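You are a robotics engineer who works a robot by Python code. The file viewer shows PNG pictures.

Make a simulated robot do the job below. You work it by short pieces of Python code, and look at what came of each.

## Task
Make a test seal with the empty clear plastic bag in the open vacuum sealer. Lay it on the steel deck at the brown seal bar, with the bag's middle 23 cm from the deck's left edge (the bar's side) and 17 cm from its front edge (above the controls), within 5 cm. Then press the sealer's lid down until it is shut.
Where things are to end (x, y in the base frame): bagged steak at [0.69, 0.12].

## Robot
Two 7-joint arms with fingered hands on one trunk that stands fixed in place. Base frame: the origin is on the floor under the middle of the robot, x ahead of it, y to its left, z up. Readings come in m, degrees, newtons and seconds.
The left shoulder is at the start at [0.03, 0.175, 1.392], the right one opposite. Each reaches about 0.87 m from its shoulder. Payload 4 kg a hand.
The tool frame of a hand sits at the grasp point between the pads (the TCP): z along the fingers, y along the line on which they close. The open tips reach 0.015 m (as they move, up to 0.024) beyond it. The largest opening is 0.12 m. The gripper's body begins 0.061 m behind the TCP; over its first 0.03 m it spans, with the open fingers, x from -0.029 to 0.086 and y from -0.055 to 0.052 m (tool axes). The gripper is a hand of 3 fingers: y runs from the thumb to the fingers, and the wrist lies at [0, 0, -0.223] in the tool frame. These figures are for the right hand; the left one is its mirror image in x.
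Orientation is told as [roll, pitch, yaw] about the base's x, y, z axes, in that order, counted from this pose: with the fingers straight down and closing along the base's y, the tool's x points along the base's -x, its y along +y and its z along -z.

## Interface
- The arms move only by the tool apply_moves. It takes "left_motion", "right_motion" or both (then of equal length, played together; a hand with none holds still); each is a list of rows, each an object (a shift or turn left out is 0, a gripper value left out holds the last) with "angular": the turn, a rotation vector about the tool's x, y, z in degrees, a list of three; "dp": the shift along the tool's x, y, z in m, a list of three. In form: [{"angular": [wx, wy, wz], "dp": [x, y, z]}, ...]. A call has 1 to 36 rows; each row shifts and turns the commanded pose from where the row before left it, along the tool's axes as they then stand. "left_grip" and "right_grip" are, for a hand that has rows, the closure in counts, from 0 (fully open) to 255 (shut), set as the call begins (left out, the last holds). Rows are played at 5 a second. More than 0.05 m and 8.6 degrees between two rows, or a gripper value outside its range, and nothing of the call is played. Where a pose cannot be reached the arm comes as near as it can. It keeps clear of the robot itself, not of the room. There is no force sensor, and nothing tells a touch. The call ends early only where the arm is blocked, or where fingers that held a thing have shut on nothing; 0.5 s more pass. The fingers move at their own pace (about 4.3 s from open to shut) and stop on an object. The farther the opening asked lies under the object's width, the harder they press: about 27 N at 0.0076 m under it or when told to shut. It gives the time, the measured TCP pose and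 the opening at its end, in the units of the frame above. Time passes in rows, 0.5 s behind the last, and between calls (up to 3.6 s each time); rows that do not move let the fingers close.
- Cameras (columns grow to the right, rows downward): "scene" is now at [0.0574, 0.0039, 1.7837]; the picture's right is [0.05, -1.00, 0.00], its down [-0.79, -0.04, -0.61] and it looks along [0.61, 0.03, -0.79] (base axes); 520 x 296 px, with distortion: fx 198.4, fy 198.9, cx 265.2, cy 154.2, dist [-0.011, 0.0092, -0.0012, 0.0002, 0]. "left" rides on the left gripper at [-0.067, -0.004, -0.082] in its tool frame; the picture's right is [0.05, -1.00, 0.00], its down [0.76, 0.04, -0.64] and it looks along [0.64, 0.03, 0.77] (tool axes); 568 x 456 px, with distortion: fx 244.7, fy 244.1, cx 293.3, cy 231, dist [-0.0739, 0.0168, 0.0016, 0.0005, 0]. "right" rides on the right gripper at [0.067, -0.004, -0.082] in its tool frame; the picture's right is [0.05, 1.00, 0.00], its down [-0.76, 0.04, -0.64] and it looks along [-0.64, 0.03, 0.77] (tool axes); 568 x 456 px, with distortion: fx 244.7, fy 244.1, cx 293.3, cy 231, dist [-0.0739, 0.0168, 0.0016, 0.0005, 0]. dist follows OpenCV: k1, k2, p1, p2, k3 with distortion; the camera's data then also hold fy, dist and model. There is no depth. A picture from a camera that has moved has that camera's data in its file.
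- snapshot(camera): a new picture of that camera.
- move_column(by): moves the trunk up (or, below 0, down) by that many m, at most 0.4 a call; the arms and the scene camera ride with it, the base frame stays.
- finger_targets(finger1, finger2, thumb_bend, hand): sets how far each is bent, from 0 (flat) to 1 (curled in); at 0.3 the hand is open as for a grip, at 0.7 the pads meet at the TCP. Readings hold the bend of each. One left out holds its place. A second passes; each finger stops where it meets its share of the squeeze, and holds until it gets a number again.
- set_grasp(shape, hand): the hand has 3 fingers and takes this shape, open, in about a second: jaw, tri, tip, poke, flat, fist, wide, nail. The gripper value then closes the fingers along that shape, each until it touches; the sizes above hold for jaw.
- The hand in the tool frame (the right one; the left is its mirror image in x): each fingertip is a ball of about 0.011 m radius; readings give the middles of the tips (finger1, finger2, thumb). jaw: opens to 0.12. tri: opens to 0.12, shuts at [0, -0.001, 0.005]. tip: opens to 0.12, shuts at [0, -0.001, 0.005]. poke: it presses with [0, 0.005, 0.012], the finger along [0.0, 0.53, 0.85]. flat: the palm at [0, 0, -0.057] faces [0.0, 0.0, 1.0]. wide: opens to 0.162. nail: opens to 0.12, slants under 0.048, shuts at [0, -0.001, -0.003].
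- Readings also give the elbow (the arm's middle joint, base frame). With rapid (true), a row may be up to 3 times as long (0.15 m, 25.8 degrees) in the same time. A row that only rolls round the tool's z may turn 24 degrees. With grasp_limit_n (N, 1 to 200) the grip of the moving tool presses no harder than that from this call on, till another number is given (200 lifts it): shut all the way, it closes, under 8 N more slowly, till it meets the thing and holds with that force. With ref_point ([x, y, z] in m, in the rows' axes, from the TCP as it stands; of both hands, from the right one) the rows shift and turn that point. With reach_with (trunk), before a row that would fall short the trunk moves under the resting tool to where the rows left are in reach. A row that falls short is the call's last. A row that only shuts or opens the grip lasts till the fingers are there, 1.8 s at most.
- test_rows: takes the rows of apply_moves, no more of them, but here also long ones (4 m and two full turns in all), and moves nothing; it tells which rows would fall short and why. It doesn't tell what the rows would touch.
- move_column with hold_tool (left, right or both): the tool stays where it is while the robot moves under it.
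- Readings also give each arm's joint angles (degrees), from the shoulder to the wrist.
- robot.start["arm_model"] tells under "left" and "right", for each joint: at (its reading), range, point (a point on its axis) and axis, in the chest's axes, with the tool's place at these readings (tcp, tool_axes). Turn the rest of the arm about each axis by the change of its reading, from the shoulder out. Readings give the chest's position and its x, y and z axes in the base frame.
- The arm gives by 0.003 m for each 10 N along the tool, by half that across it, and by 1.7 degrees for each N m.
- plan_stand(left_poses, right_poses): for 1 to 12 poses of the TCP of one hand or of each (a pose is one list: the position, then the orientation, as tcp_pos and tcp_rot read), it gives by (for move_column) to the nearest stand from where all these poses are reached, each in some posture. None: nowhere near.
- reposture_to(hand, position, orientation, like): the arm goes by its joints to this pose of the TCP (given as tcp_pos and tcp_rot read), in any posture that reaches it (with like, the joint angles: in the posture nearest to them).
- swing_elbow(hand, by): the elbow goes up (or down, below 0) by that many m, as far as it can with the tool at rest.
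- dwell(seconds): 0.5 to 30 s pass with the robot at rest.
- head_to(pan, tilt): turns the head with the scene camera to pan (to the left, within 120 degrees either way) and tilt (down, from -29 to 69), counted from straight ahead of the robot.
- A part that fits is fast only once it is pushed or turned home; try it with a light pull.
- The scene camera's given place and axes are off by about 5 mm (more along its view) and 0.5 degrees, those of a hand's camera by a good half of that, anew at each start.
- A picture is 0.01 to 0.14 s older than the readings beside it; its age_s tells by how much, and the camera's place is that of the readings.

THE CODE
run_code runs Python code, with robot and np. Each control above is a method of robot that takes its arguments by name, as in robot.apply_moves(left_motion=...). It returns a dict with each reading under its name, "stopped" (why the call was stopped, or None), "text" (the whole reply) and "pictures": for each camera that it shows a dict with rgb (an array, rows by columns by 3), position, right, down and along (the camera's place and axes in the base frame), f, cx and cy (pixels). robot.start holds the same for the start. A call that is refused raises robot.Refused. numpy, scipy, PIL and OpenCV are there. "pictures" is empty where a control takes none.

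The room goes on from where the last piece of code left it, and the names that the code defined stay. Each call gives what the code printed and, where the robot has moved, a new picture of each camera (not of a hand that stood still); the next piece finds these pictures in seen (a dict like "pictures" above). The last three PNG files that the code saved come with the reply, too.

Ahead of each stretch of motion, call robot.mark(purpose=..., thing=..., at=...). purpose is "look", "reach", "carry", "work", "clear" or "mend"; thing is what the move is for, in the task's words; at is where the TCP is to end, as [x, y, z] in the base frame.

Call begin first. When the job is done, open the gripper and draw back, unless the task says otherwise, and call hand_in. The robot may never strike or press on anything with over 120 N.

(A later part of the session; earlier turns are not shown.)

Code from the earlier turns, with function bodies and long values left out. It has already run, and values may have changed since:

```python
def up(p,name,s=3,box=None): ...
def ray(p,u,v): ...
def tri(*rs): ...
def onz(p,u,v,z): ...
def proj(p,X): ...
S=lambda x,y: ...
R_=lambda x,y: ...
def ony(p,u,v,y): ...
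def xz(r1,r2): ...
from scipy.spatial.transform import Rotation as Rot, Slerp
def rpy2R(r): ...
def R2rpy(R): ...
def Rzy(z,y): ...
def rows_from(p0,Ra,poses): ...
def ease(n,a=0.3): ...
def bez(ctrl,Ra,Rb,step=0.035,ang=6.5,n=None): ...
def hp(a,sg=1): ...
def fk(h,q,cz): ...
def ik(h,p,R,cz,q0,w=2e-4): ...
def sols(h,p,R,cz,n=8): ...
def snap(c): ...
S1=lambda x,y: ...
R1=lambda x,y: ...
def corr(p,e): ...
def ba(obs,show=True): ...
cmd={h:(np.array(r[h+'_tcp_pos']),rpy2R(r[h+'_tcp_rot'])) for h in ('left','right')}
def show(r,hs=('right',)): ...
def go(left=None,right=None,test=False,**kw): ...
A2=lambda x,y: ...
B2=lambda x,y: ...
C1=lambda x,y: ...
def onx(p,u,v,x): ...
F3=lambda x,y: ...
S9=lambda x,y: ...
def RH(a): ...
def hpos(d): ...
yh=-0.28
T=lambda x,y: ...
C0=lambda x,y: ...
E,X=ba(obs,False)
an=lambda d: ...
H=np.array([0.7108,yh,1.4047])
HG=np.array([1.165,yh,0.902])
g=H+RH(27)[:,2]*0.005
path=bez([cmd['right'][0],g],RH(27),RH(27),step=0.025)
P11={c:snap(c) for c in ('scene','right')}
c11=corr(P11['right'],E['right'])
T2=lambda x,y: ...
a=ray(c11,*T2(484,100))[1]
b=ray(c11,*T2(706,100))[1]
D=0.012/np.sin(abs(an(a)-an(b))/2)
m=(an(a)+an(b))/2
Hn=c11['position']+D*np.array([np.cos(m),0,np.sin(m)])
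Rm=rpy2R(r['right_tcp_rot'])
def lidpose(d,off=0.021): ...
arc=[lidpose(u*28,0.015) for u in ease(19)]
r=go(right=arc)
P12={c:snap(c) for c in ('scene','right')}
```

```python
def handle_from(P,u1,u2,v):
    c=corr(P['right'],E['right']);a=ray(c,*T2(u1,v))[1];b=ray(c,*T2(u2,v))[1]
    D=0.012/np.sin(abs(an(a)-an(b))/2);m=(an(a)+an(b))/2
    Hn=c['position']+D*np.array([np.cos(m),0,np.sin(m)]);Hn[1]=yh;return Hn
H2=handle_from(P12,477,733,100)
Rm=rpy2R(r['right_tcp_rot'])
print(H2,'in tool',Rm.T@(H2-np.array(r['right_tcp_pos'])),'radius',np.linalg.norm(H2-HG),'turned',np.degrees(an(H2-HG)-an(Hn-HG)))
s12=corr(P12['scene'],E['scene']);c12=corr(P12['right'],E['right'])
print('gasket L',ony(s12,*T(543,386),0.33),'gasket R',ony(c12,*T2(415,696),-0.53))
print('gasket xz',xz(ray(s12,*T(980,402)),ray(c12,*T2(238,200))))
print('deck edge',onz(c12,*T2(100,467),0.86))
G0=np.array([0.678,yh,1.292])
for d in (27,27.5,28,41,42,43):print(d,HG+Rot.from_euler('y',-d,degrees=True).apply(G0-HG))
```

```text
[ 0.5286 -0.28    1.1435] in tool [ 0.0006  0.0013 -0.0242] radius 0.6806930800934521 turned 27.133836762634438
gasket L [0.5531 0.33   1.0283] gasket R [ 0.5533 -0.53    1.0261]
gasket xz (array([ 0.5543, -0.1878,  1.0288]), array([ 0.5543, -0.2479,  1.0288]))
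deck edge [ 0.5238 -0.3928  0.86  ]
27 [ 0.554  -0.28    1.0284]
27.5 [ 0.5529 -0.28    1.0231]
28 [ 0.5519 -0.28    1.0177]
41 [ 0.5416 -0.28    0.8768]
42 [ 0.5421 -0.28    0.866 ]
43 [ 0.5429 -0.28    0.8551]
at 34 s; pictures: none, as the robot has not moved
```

```python
ds=list(28+ease(11)*13.6)+[42.1,42.5,42.8]
arc=[lidpose(d,min(0.023,0.015+0.003*(i+1))) for i,d in enumerate(ds)]
robot.mark(purpose='work',thing="sealer's lid",at=arc[-1][0].tolist())
r=go(right=arc)
P13={c:snap(c) for c in ('scene','right')}
up(P13['scene'],'a.png',6,(170,60,430,210))
up(P13['right'],'b.png',2)
```

```text
stopped stopped in row 9 (right hand): the held thing left the tool; the commanded pose is now the measured one clock 36.7 chest [0.0011, -0.0007, 1.1424]
right pos [0.5276, -0.2812, 1.0071] rot [60.3, -0.2, -89.6] | cmd [ 0.5101 -0.28    0.9507] [ 59.9   0.  -90. ] err [ 0.0175 -0.0012  0.0564]
  gap 0.0003 [0.75, 0.76, 0.83] [[0.0172, 0.0006, 0.0025], [-0.0171, -0.0002, 0.003], [0.0002, -0.0041, -0.003]] q [-18.0, 33.0, -43.9, 133.0, -25.5, -47.8, 10.7] elbow [0.2317, -0.2298, 1.4061]
clock: 36.7
left_tcp_pos: [0.3051, 0.0573, 1.3767]
left_tcp_rot: [0.0, 0.1, 0.0]
left_finger_gap: 0.1199
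left_shape: jaw
left_bend: [0.3, 0.3, 0.3]
left_fingertips: [[-0.0145, 0.0708, 0.0053], [0.015, 0.071, 0.0048], [0.0006, -0.0719, 0.0027]]
left_joint angles: [-38.2, 7.8, 7.1, 77.1, -15.8, 109.1, 132.0]
left_elbow: [0.0913, 0.2349, 1.4649]
right_tcp_pos: [0.5276, -0.2812, 1.0071]
right_tcp_rot: [60.3, -0.2, -89.6]
right_finger_gap: 0.0003
right_shape: jaw
right_bend: [0.75, 0.76, 0.83]
right_fingertips: [[0.0172, 0.0006, 0.0025], [-0.0171, -0.0002, 0.003], [0.0002, -0.0041, -0.003]]
right_joint angles: [-18.0, 33.0, -43.9, 133.0, -25.5, -47.8, 10.7]
right_elbow: [0.2317, -0.2298, 1.4061]
right joints allow a turn about the tool's z of: [320.0, -270.0]
trunk travel left (down, up): [-0.204, 0.336]
chest position: [0.0011, -0.0007, 1.1424]
chest axes: [[1.0, 0.0001, -0.0007], [-0.0001, 1.0, -0.0005], [0.0007, 0.0005, 1.0]]
head pan, tilt: [2.9, 52.2]
stopped in row 9 (right hand): the held thing left the tool; the commanded pose is now the measured one
at 37 s; pictures: scene, right, a.png, b.png
```

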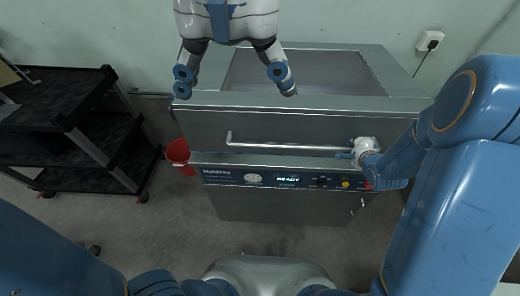

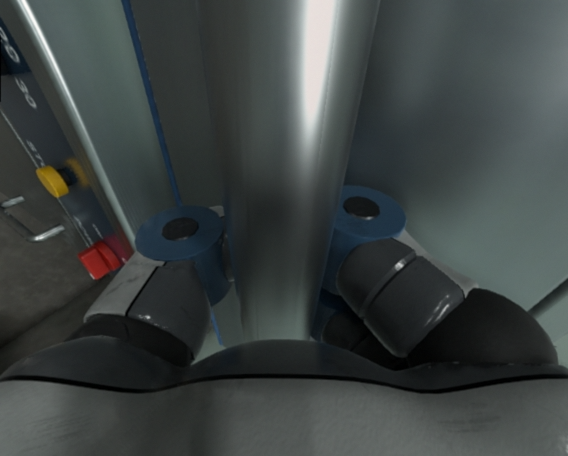

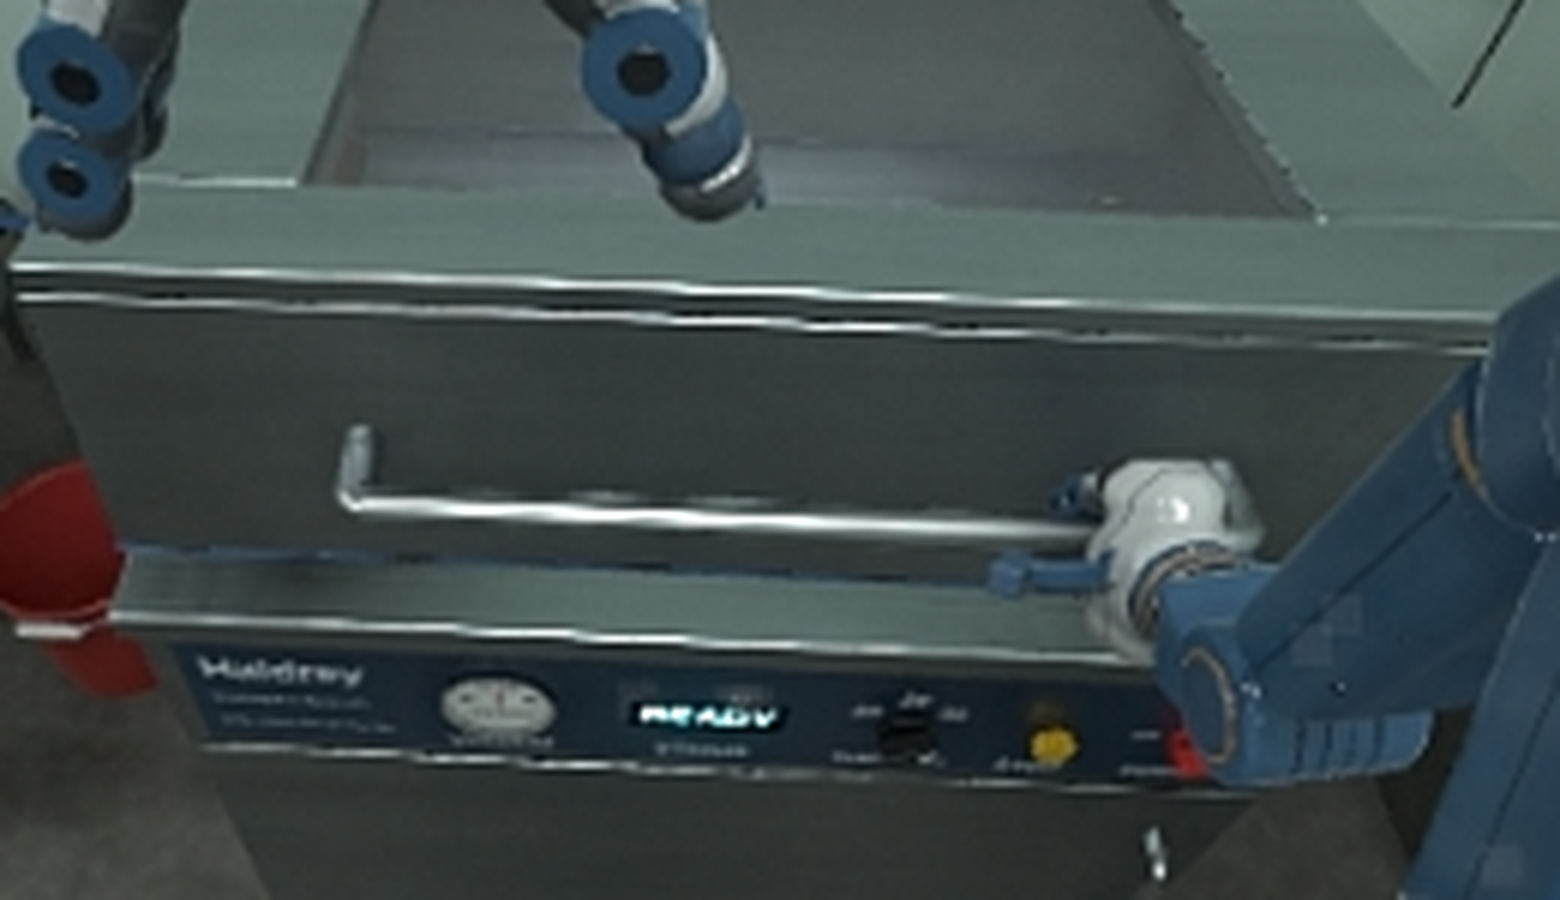

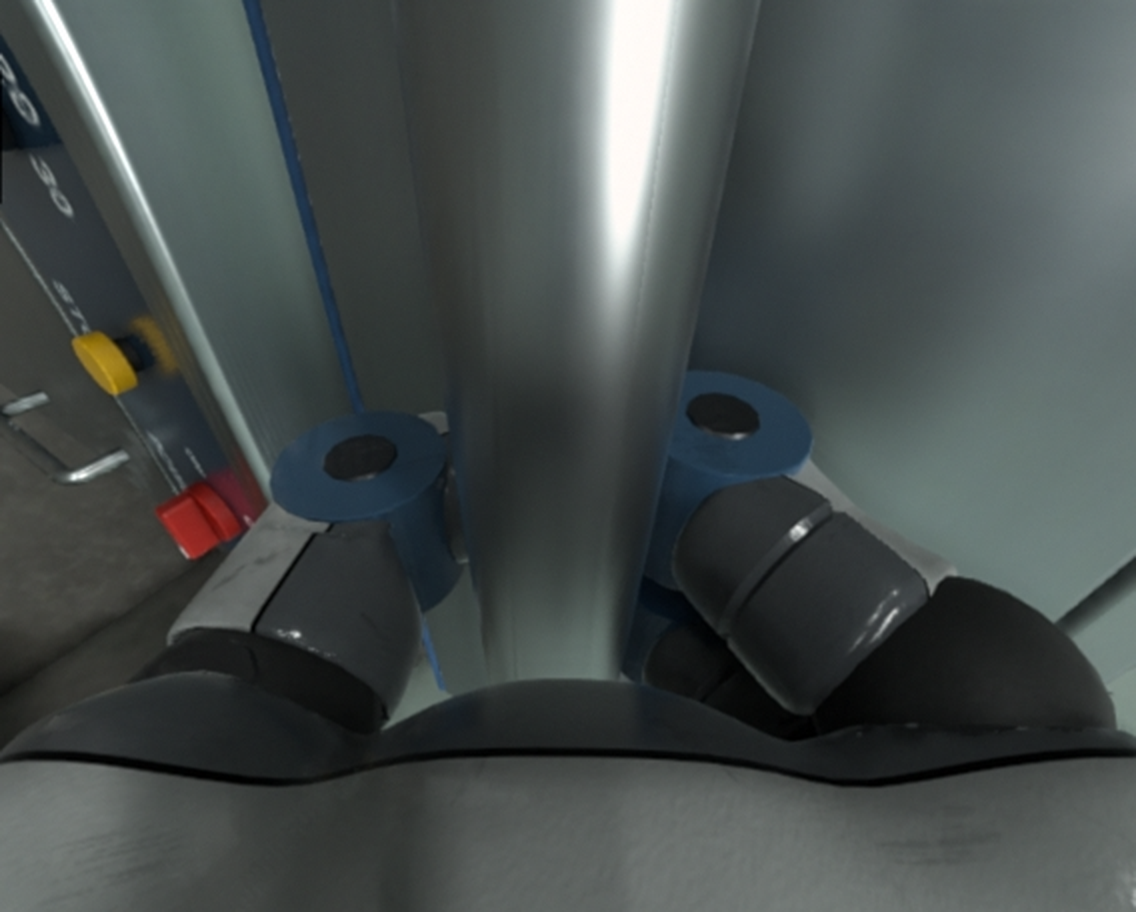

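```python
H3=handle_from(P13,408,737,100)
Rm=rpy2R(r['right_tcp_rot']);pm=np.array(r['right_tcp_pos'])
print(H3,'in tool',Rm.T@(H3-pm),'radius',np.linalg.norm(H3-HG),'turned',np.degrees(an(H3-HG)-an(Hn-HG)))
s13=corr(P13['scene'],E['scene']);c13=corr(P13['right'],E['right'])
print('gasket R',ony(c13,*T2(443,690),-0.53),'cam',c13['position'])
print(robot.test_rows(right_motion=[{'dp':[0,0,0]}])['text'])
print(pm+(Rm@np.array(r['right_fingertips']).T).T)
print(robot.snapshot(camera='right')['text'])
```

```text
[ 0.4948 -0.28    1.0231] in tool [ 0.0014 -0.0024 -0.0364] radius 0.6810943704165621 turned 37.67655058374755
gasket R [ 0.541  -0.53    0.9132] cam [ 0.4562 -0.2182  1.0459]
every row is in reach
right fingertips at the last pose, as now bent (base frame): [[0.523, -0.265, 1.0], [0.523, -0.299, 1.0], [0.516, -0.282, 0.999]]
[[ 0.5299 -0.264   1.0063]
 [ 0.5302 -0.2983  1.0055]
 [ 0.523  -0.281   1.005 ]]
taken
at 37 s; pictures: scene
```

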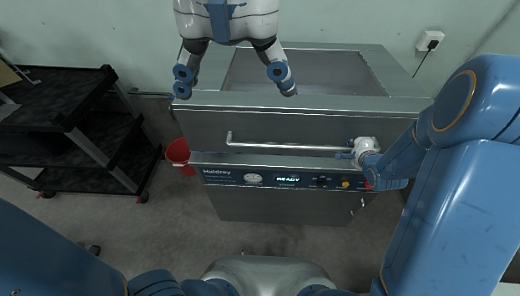

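```python
cmd['right']=(pm+[-0.007,-0.001,-0.006],Rm)
p0=cmd['right'][0];pe=p0+[-0.006,0,-0.055]
path=[(p0+np.array([-0.006*(1-(1-u)**1.3),0,-0.055*u]),Rm) for u in (0.1,0.27,0.46,0.64,0.78,0.88,0.95,1.0)]
robot.mark(purpose='work',thing="sealer's lid",at=pe.tolist())
r=go(right=path)
P14={c:snap(c) for c in ('scene','right')}
up(P14['scene'],'a.png',6,(170,60,430,210))
up(P14['right'],'b.png',2)
```

```text
stopped None clock 38.8 chest [0.0016, -0.0008, 1.1423]
right pos [0.5209, -0.2803, 0.9524] rot [59.9, -0.2, -89.6] | cmd [ 0.5146 -0.2822  0.9461] [ 60.3  -0.2 -89.6] err [0.0063 0.0019 0.0063]
  gap 0.0003 [0.75, 0.75, 0.78] [[0.0164, 0.0024, 0.0041], [-0.0166, 0.0023, 0.0038], [0.0007, -0.0043, -0.0028]] q [-12.1, 42.9, -40.6, 132.2, -23.5, -57.3, 10.2] elbow [0.2735, -0.2231, 1.3658]
at 39 s; pictures: scene, right, a.png, b.png
```

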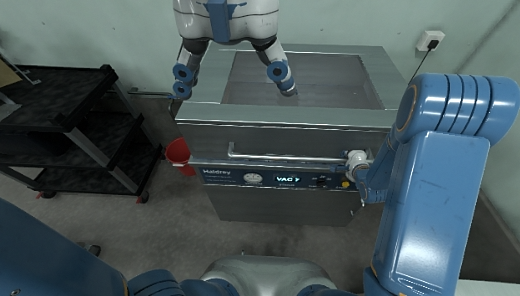

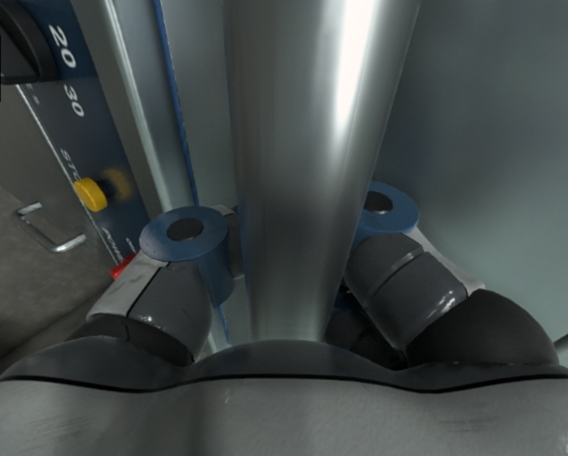

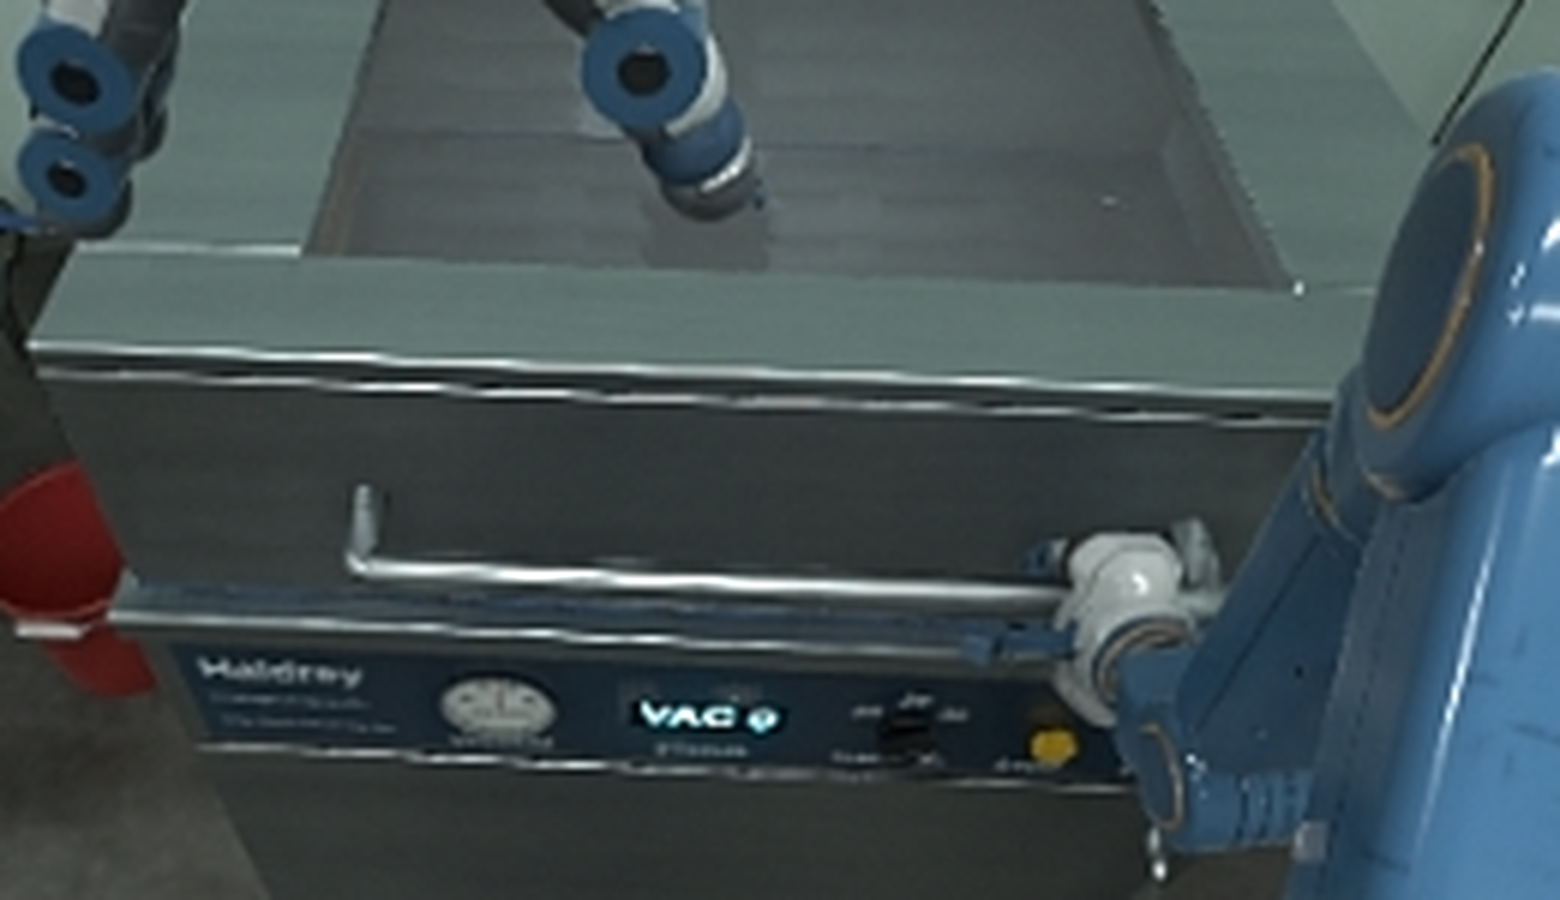

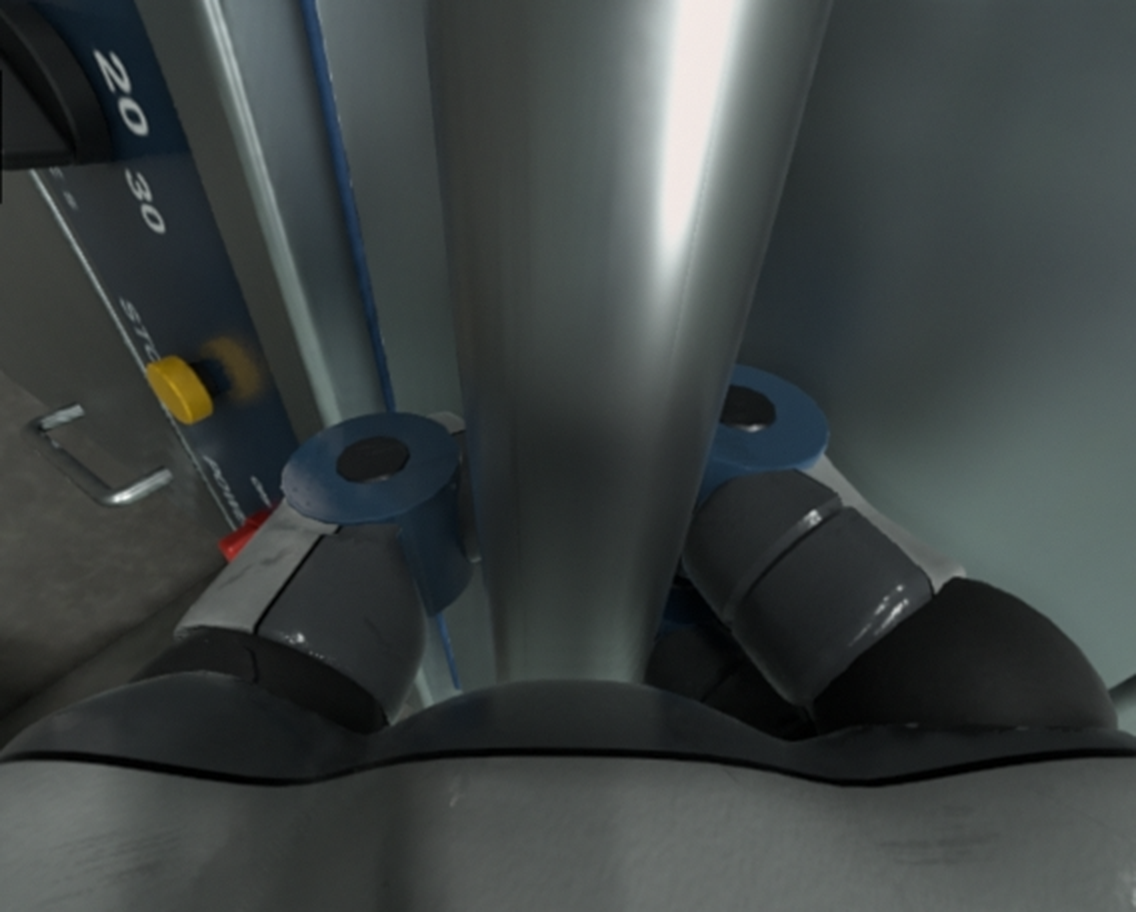

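```python
H4=handle_from(P14,433,803,100)
c14=corr(P14['right'],E['right']);gR=ony(c14,*T2(458,690),-0.53)
print(H4,'turned',np.degrees(an(H4-HG)-an(Hn-HG)),'gasket',gR,onx(c14,*T2(347,200),0.541))
zt=Rm[:,2]
path=[(H4+zt*o+[0,0,dz],Rm) for o,dz in ((0.036,-0.006),(0.030,-0.003),(0.025,-0.001),(0.022,0),(0.020,0),(0.017,0),(0.012,0))]
pe=np.array([0.385,-0.37,1.04])
path+=bez([path[-1][0],H4-zt*0.075,pe],Rm,RH(42),step=0.04)
t=robot.test_rows(right_motion=rows_from(*cmd['right'],path))['text'];print(len(path),t)
if 'every row' in t and gR[2]<0.872:
    robot.mark(purpose='clear',thing="sealer's lid",at=pe.tolist())
    r=go(right=path,right_grip=110)
P15={c:snap(c) for c in ('scene','right')}
up(P15['scene'],'a.png',6,(170,60,430,210))
up(P15['right'],'b.png',2)
```

```text
[ 0.4854 -0.28    0.9699] turned 42.211520224796466 gasket [ 0.5399 -0.53    0.8647] [ 0.541  -0.2506  0.8643]
13 every row is in reach
right fingertips at the last pose, as now bent (base frame): [[0.391, -0.353, 1.039], [0.39, -0.387, 1.039], [0.382, -0.37, 1.035]]
stopped None clock 44.7 chest [0.0006, -0.0012, 1.1425]
right pos [0.3838, -0.3703, 1.0394] rot [48.1, 0.1, -90.2] | cmd [ 0.385 -0.37   1.04 ] [ 48.   0. -90.] err [-0.0012 -0.0003 -0.0006]
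  gap 0.0683 [0.47, 0.47, 0.48] [[0.0154, 0.0455, 0.0055], [-0.0148, 0.0454, 0.0055], [-0.0007, -0.0462, 0.0037]] q [-13.8, 0.5, -55.5, 142.5, -60.5, -22.2, 17.0] elbow [0.0588, -0.3104, 1.4468]
at 45 s; pictures: scene, right, a.png, b.png
```

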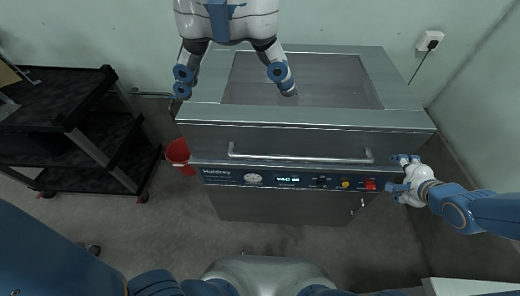

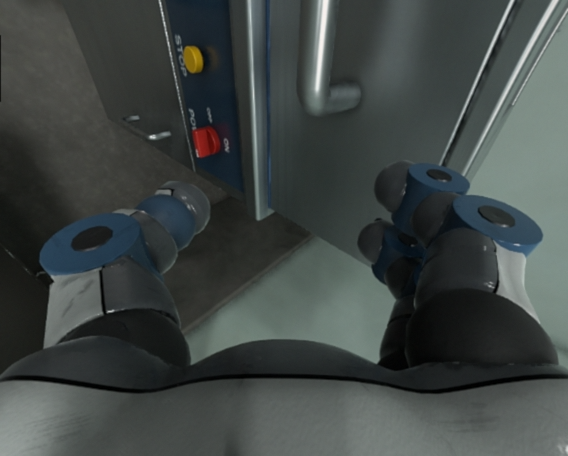

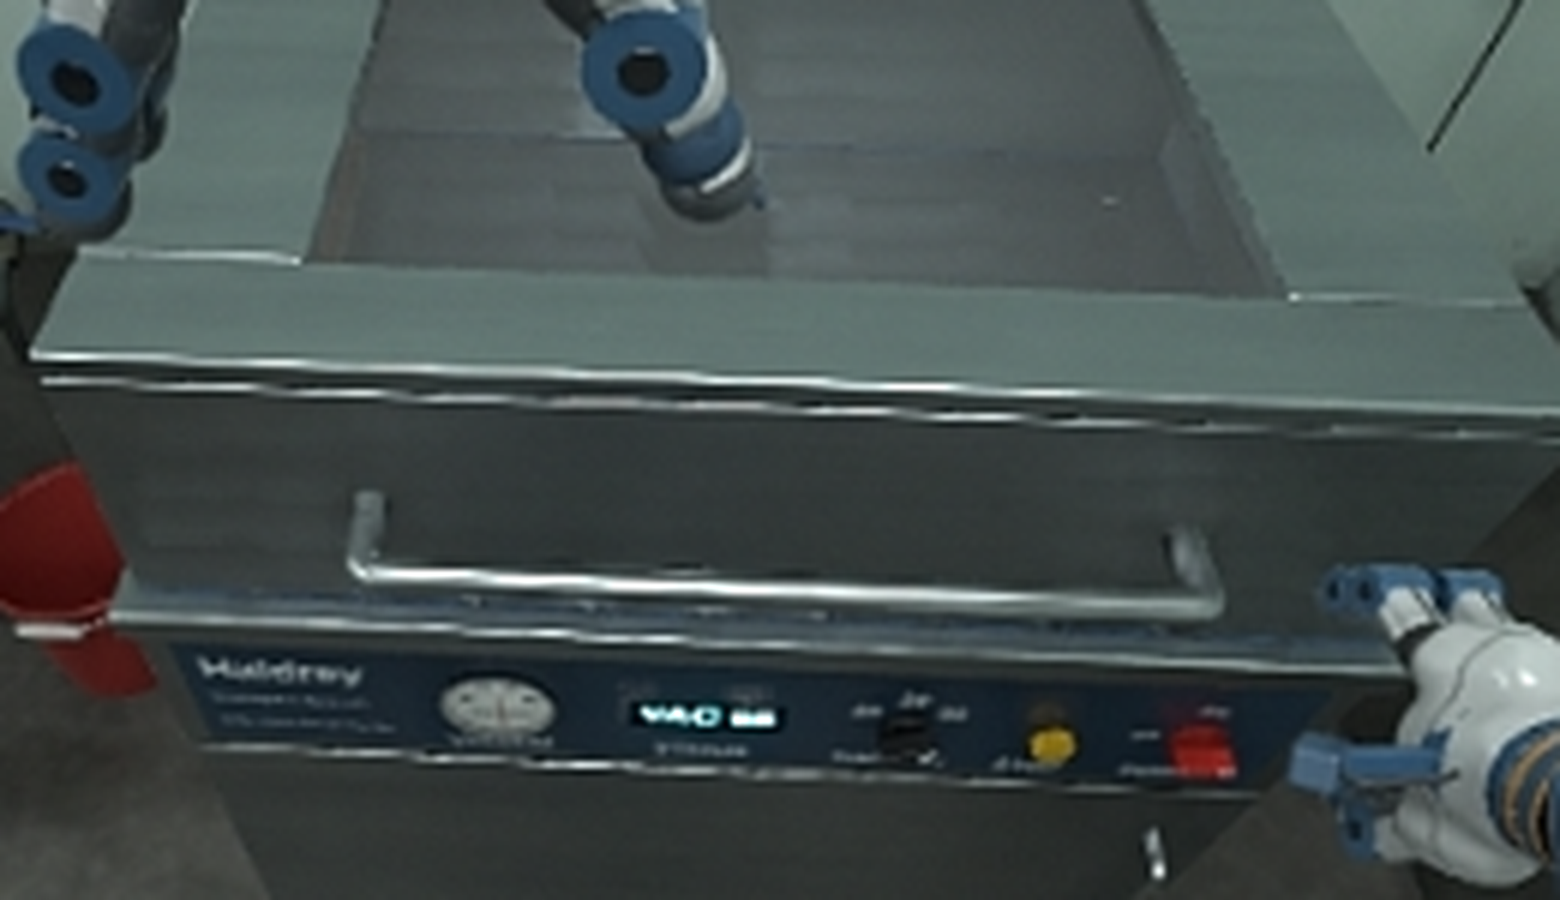

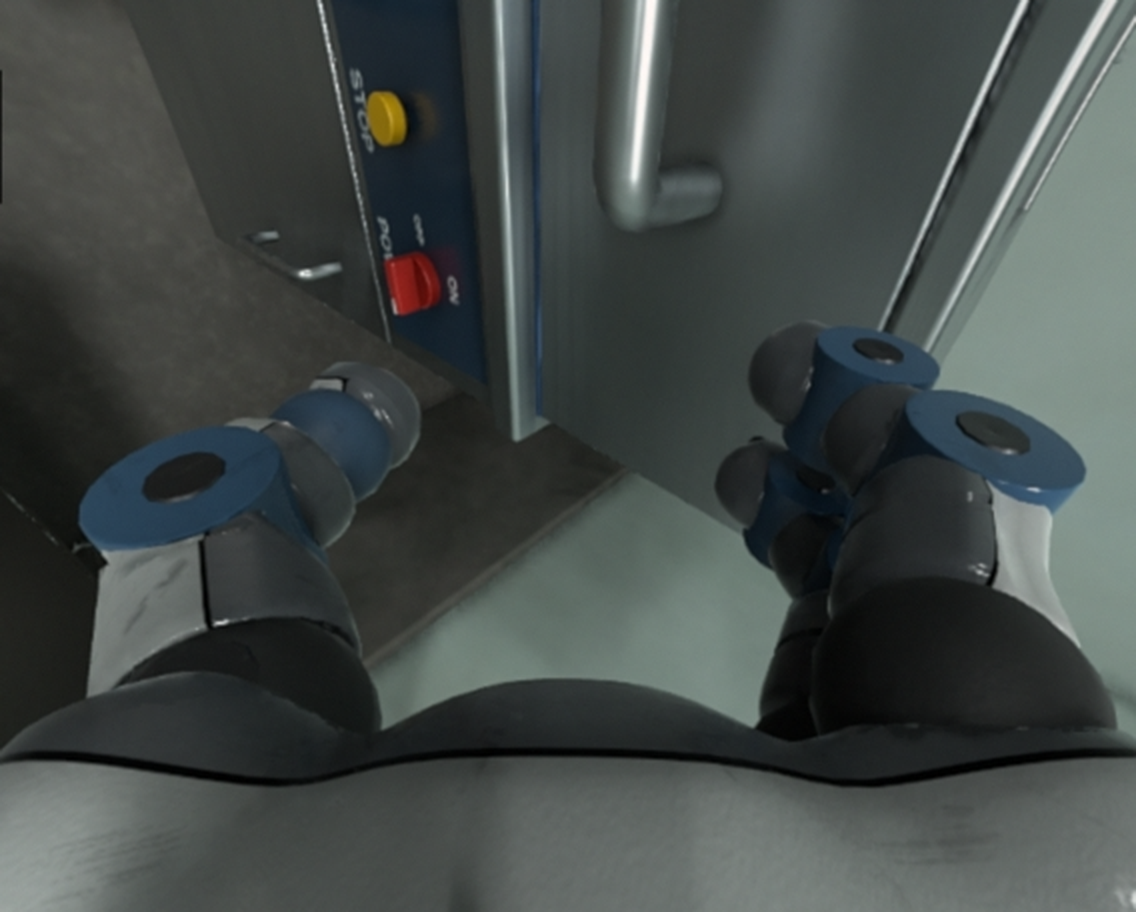

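Request:
hand_in()

```text
Handed in.
```

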